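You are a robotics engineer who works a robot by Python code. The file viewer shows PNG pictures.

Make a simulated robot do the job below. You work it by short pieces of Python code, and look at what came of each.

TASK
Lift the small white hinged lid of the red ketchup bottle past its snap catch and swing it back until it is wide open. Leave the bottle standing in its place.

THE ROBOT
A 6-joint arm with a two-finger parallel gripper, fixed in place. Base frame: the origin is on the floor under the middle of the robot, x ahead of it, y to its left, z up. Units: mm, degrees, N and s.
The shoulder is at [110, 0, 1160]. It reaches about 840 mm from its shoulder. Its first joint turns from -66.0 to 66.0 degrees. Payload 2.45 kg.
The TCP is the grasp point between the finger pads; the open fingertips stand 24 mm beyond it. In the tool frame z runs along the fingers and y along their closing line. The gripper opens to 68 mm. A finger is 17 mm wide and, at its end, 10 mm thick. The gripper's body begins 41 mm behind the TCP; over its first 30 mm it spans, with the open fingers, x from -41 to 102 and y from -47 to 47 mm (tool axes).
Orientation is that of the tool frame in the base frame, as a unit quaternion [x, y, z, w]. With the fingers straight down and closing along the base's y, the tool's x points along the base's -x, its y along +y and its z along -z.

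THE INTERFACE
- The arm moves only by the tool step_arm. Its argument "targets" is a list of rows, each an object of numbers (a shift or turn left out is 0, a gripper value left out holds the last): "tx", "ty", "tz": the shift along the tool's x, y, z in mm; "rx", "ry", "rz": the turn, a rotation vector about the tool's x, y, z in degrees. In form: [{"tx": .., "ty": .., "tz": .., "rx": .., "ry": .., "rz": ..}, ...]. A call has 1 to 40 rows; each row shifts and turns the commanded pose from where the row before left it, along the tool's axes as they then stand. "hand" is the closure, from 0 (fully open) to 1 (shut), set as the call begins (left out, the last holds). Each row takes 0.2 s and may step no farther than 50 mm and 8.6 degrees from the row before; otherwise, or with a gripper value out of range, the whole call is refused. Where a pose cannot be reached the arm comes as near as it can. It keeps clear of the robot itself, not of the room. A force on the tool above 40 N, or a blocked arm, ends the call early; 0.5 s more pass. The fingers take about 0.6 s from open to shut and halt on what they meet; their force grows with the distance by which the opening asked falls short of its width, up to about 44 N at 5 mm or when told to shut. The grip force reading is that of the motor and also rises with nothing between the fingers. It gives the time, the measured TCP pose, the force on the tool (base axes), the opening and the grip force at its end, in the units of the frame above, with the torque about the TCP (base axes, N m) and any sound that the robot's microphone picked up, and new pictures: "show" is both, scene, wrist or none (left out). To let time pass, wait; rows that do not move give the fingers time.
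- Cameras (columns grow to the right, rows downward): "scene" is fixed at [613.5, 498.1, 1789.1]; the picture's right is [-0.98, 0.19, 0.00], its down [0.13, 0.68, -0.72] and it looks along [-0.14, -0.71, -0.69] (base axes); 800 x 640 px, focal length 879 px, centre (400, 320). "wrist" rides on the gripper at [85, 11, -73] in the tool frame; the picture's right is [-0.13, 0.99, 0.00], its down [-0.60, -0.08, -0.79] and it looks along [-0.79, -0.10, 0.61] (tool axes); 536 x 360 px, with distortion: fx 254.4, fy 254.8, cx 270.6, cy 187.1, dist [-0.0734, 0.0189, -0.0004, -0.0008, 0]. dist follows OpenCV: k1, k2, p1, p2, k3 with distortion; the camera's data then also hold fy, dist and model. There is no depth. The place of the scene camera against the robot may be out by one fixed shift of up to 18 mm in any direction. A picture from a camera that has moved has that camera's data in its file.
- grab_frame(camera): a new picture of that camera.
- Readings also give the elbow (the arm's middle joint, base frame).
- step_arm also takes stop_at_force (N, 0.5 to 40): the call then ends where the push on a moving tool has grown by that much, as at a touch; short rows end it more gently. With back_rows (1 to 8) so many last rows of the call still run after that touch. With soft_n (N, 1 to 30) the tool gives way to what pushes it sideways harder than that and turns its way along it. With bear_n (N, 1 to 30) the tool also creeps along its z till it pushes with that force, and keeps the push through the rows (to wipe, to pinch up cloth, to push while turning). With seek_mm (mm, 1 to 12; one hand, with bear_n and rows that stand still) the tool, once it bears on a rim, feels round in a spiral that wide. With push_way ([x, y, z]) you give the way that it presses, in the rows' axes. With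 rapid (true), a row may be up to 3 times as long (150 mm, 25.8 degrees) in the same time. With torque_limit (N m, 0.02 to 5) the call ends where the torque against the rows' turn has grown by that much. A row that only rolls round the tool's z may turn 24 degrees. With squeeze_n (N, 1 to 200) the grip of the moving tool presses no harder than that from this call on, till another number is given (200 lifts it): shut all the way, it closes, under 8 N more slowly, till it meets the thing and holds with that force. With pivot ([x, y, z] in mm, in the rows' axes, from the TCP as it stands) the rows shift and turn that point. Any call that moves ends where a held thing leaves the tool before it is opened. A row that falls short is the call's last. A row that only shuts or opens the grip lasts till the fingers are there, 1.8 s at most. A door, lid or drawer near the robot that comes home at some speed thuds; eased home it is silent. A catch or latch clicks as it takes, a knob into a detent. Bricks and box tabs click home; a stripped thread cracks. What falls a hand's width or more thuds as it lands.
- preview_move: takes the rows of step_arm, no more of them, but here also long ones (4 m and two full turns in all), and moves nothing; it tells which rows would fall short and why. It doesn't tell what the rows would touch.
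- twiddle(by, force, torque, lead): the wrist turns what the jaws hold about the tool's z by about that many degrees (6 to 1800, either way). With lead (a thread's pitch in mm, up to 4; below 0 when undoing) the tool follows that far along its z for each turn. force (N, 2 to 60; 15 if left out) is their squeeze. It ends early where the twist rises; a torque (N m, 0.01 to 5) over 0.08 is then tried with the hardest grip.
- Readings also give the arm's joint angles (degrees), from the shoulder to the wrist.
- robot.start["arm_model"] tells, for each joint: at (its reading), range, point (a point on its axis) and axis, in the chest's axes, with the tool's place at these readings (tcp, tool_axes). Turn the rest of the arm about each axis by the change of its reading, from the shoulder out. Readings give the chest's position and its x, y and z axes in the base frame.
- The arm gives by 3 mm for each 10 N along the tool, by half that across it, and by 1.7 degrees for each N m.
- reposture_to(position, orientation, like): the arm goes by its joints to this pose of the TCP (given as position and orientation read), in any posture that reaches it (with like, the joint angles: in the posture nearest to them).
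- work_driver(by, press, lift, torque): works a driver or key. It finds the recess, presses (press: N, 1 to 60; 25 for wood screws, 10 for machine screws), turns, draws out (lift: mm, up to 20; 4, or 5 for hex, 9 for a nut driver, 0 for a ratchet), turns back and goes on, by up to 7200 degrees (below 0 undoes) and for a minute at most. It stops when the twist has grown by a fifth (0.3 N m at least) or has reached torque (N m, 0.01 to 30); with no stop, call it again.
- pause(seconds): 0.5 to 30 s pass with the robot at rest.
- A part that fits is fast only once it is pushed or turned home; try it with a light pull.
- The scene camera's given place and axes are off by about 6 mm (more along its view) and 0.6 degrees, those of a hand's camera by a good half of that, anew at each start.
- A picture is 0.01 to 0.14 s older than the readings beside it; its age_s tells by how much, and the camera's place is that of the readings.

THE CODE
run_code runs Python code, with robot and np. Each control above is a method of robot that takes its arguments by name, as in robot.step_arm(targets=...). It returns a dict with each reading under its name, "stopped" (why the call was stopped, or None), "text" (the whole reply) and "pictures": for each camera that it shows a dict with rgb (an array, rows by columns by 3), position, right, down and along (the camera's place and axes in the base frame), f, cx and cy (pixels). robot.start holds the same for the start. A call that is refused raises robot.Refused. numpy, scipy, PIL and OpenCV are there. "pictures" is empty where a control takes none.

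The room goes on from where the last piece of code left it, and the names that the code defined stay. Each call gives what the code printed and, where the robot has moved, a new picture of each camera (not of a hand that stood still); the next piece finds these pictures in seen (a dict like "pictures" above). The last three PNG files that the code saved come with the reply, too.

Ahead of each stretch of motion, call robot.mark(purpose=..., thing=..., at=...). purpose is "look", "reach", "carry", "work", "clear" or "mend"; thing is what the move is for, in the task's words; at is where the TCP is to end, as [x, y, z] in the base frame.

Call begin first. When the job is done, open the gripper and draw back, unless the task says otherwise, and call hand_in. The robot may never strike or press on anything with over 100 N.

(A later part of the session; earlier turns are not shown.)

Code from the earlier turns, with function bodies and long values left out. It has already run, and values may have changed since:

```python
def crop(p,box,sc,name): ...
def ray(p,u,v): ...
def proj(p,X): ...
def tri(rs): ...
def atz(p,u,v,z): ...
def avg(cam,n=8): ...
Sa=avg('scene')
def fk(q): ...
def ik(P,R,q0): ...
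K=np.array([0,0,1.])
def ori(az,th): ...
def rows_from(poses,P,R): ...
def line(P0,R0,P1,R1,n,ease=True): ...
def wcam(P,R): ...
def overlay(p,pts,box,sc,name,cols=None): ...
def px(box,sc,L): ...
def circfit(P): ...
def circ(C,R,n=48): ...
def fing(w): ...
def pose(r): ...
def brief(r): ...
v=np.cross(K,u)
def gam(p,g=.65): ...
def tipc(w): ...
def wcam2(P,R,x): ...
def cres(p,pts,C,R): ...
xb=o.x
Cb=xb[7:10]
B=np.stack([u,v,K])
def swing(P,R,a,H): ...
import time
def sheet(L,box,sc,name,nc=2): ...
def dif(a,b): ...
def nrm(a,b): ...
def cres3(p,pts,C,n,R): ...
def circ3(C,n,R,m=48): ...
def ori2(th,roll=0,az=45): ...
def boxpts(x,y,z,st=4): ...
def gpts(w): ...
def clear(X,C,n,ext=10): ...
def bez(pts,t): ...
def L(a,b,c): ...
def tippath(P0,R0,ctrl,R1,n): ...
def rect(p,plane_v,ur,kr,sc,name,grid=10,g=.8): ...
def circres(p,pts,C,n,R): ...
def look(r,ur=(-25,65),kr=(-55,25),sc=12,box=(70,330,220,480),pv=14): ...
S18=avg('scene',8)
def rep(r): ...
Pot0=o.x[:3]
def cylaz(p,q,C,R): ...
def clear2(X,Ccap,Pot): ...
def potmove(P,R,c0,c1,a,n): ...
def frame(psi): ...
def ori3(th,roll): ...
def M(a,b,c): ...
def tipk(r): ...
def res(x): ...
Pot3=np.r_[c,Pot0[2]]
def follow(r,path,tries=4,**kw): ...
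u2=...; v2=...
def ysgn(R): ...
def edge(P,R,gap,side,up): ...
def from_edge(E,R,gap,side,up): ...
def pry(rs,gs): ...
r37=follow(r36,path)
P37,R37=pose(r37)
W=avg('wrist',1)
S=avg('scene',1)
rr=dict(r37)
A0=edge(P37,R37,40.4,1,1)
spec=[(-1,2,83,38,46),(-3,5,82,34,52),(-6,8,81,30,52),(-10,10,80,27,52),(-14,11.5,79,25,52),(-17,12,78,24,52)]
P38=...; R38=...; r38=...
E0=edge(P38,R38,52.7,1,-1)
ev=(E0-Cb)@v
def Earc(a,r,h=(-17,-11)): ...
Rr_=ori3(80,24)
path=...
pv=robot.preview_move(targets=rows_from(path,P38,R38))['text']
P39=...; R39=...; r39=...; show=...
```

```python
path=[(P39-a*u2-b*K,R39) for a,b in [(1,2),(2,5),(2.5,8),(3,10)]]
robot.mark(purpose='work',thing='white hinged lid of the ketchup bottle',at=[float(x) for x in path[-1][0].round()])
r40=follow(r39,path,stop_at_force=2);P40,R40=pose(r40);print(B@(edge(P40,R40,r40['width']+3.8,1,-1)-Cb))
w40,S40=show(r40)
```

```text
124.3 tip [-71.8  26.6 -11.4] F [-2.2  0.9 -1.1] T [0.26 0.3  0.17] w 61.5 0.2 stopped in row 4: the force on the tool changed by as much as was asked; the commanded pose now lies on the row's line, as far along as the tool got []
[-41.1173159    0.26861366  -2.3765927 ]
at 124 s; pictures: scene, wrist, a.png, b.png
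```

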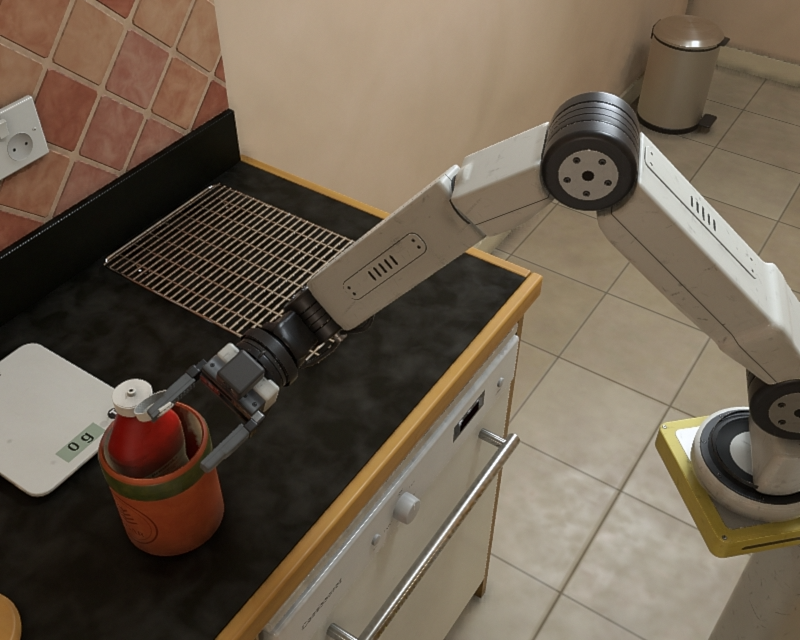

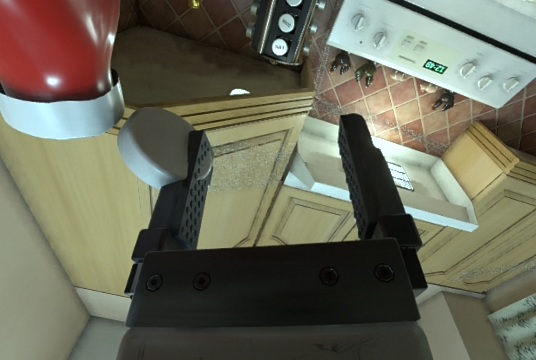

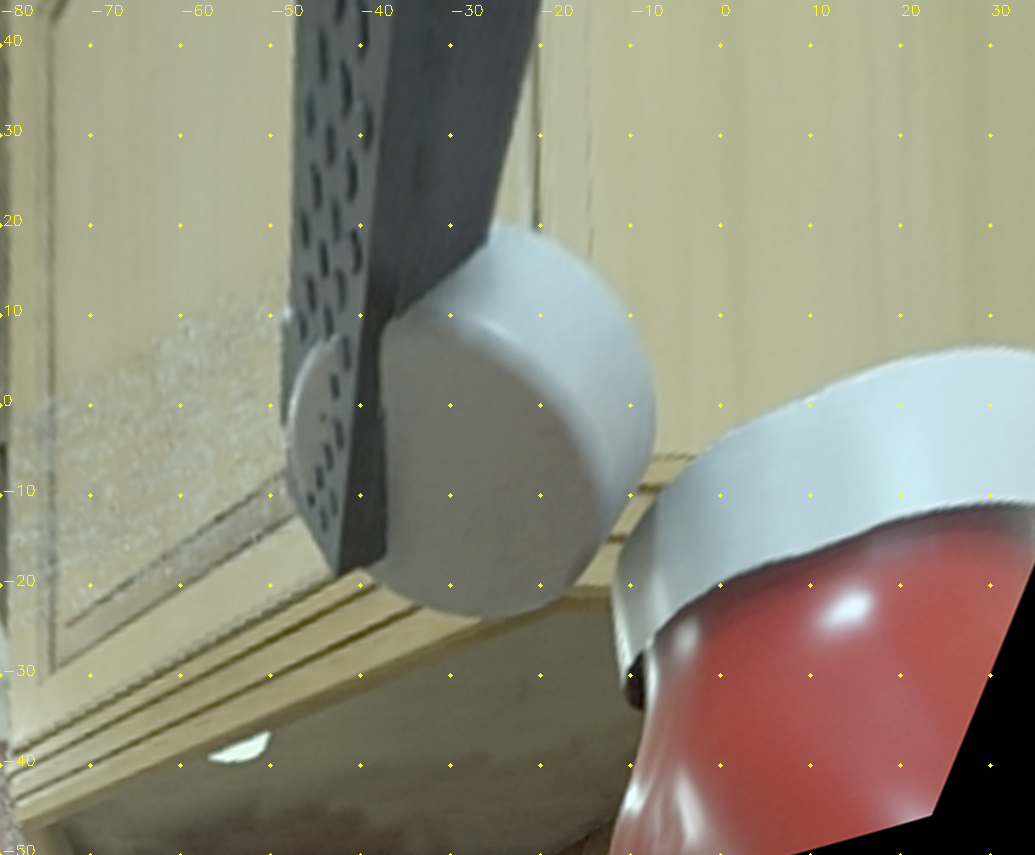

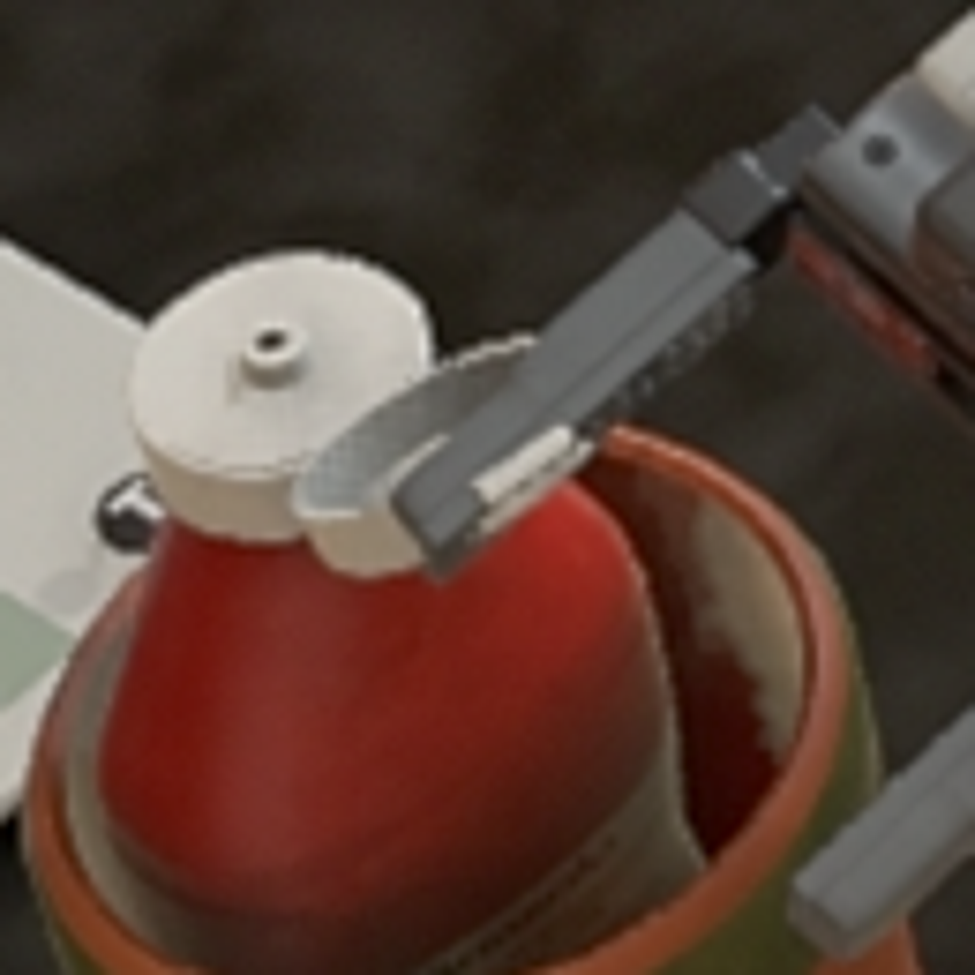

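```python
path=[(P40+a*u2+b*K-c*v2,R40) for a,b,c in [(1,3,2),(3,8,4),(4,14,6),(4,22,12),(3,30,24),(0,36,40),(-2,39,50)]]
robot.mark(purpose='clear',thing='white hinged lid of the ketchup bottle',at=[float(x) for x in path[-1][0].round()])
r41=follow(r40,path);P41,R41=pose(r41);print(r41['text'])
time.sleep(2)
rr=dict(r41);rr['pictures']={'wrist':avg('wrist',1),'scene':avg('scene',1)}
w41,S41=show(rr)
```

```text
126.1 tip [-74.6 -25.8  29.8] F [ 0.4  0.4 -0.3] T [-0.   -0.03  0.01] w 61.4 0.0 None []
clock: 126.1
position: [645.1, -121.4, 1159.1]
orientation: [-0.397, 0.651, 0.077, 0.642]
contact_force: [0.6, 0.0, -0.3]
torque: [-0.02, -0.02, 0.01]
width: 61.4
gripper_force: 0.0
joint angles: [29.9, 33.1, 0.0, 102.0, 99.2, 68.0, -159.6]
elbow: [282.8, -98.1, 1410.2]
joints allow a turn about the tool's z of: [330.0, -10.0]
chest position: [110.4, -0.8, 1160.5]
chest axes: [[1.0, 0.0, 0.0], [0.0, 1.0, 0.0], [0.0, 0.0, 1.0]]
at 126 s; pictures: scene, wrist, a.png, b.png
```

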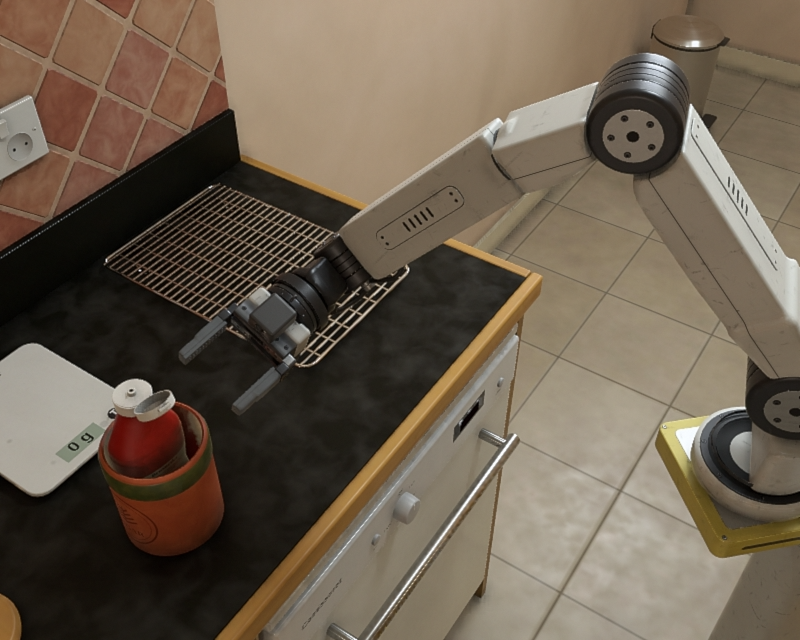

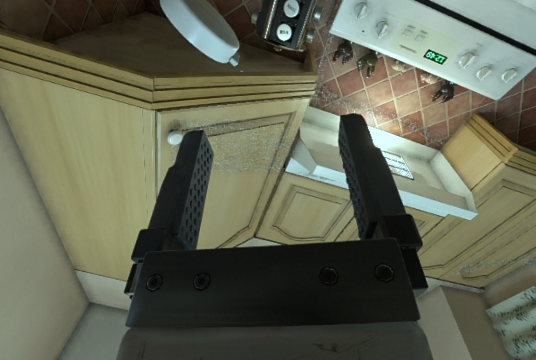

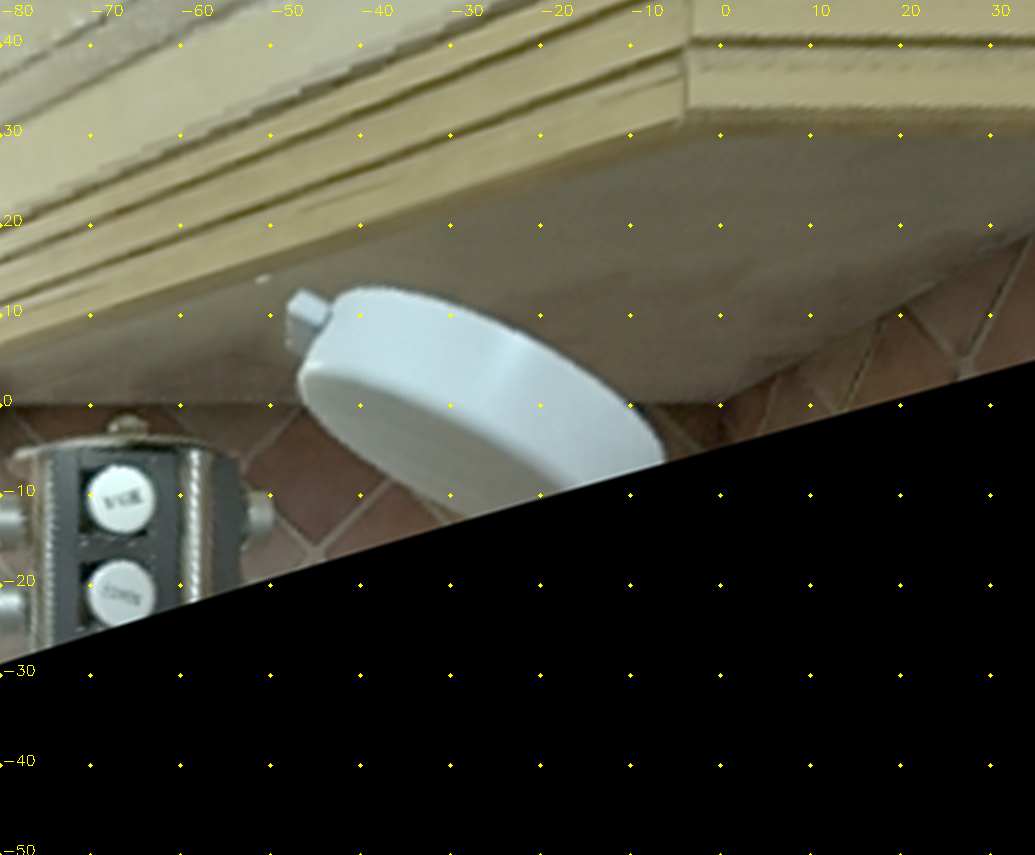

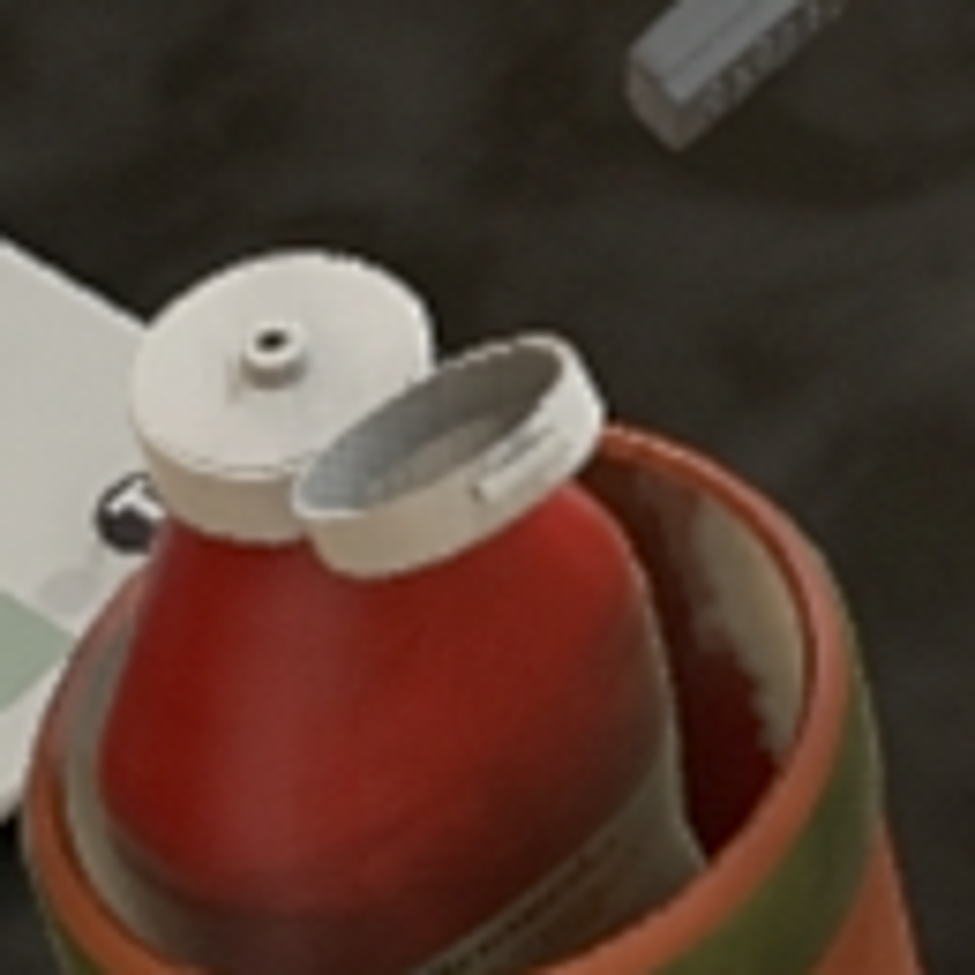

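```python
P1=P41-35*u2-25*v2+55*K
rows=rows_from(line(P41,R41,P1,R41,4),P41,R41);pv=robot.preview_move(targets=rows)['text'];print(pv)
if 'every row' in pv:
    robot.mark(purpose='clear',thing='red ketchup bottle',at=[float(x) for x in P1.round()])
    r42=robot.step_arm(targets=rows,hand=0);rep(r42)
Sf=avg('scene',4);Sf['position']=S18['position']
sheet([Sa,Sf],(0,330,240,640),3,'a.png')
rim=px((70,360),5,[(141,460),(695,370),(500,203),(370,630),(570,545),(630,255),(200,575)])
overlay(Sf,[circ(Pot3,57.5),circ(Pot0,57.5)],(80,360,240,570),5,'b.png')
print('nozzle foot',(B@(atz(Sf,*px((95,345),7.5,[(280,368)])[0],Cb[2]-10.7)-Cb)).round(1),'pot',(B@(Pot3-Pot0)).round(1))
```

```text
every row is in reach
127.3 tip [-110.8  -48.    84.4] F [0.9 1.2 0.2] T [-0.01  0.03 -0.01] w 67.5 0.0 None []
nozzle foot [  9.8   5.1 -10.7] pot [-4.4  5.8  0. ]
at 127 s; pictures: scene, wrist, a.png, b.png
```

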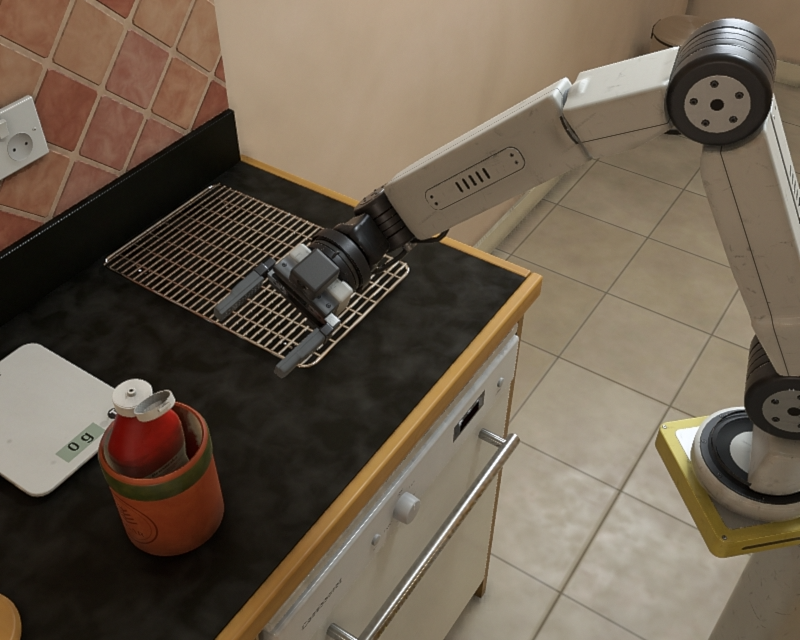

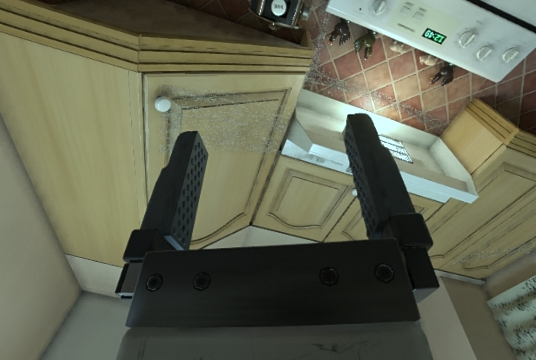

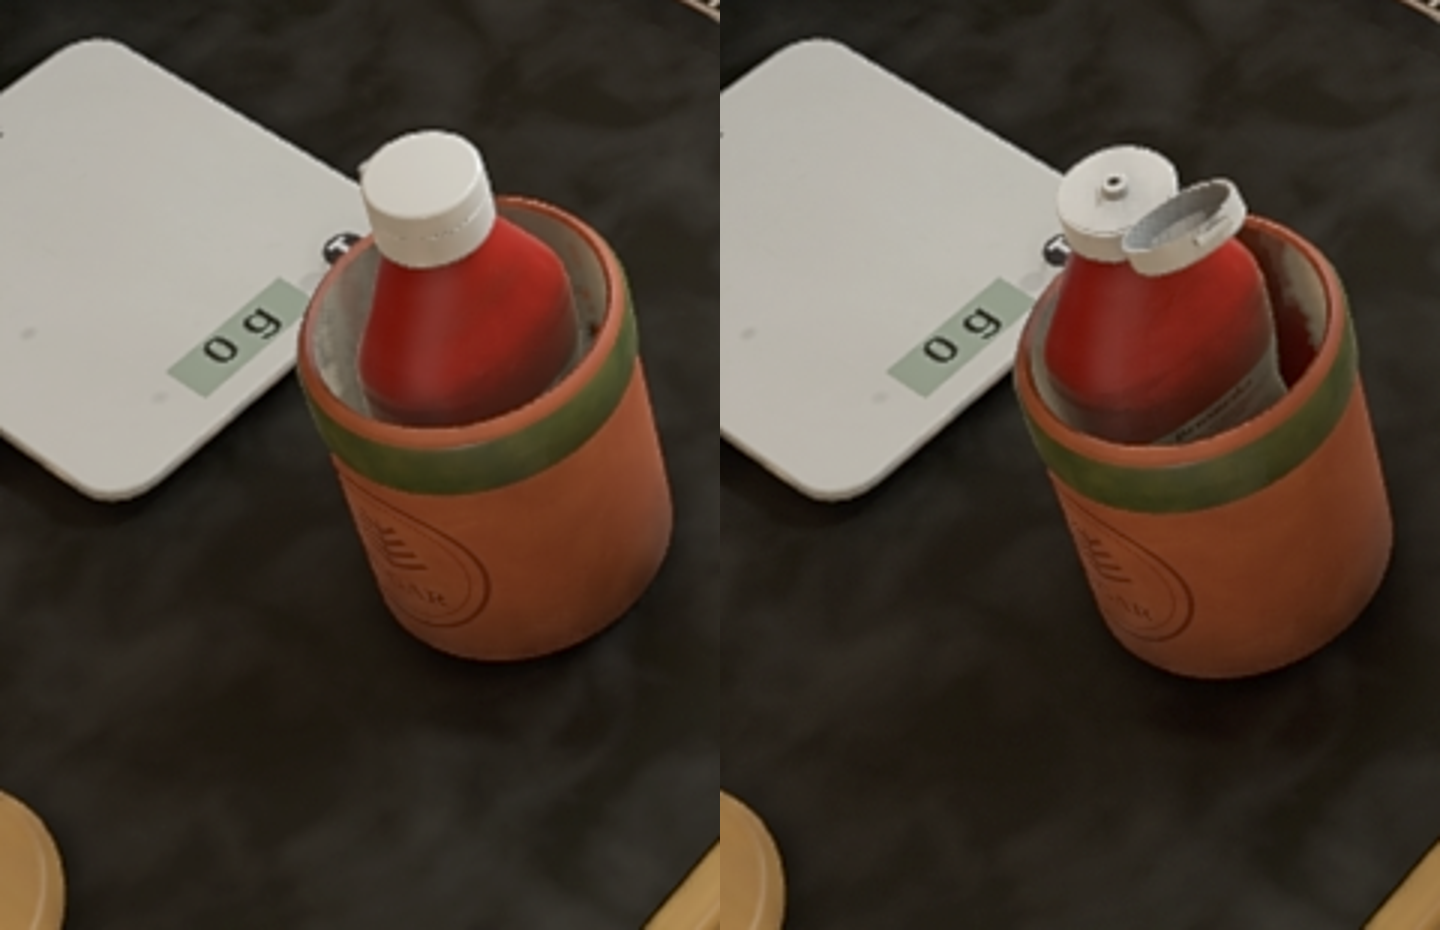

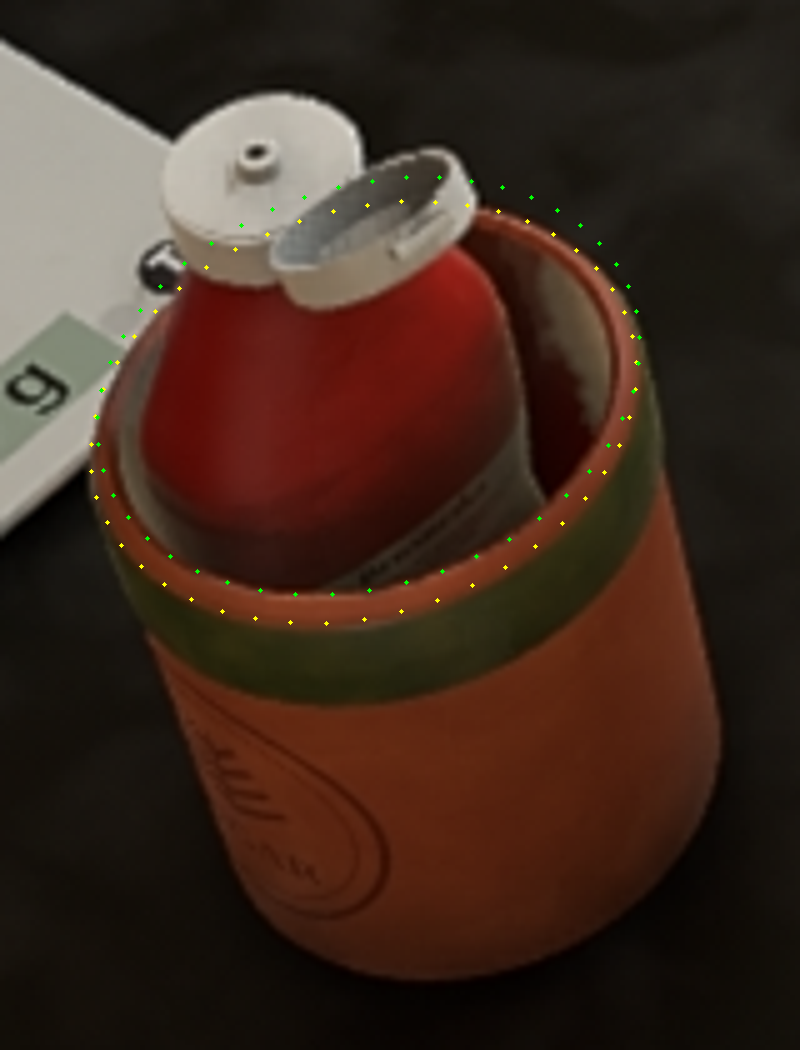

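Request:
hand_in()

```text
Handed in.
```

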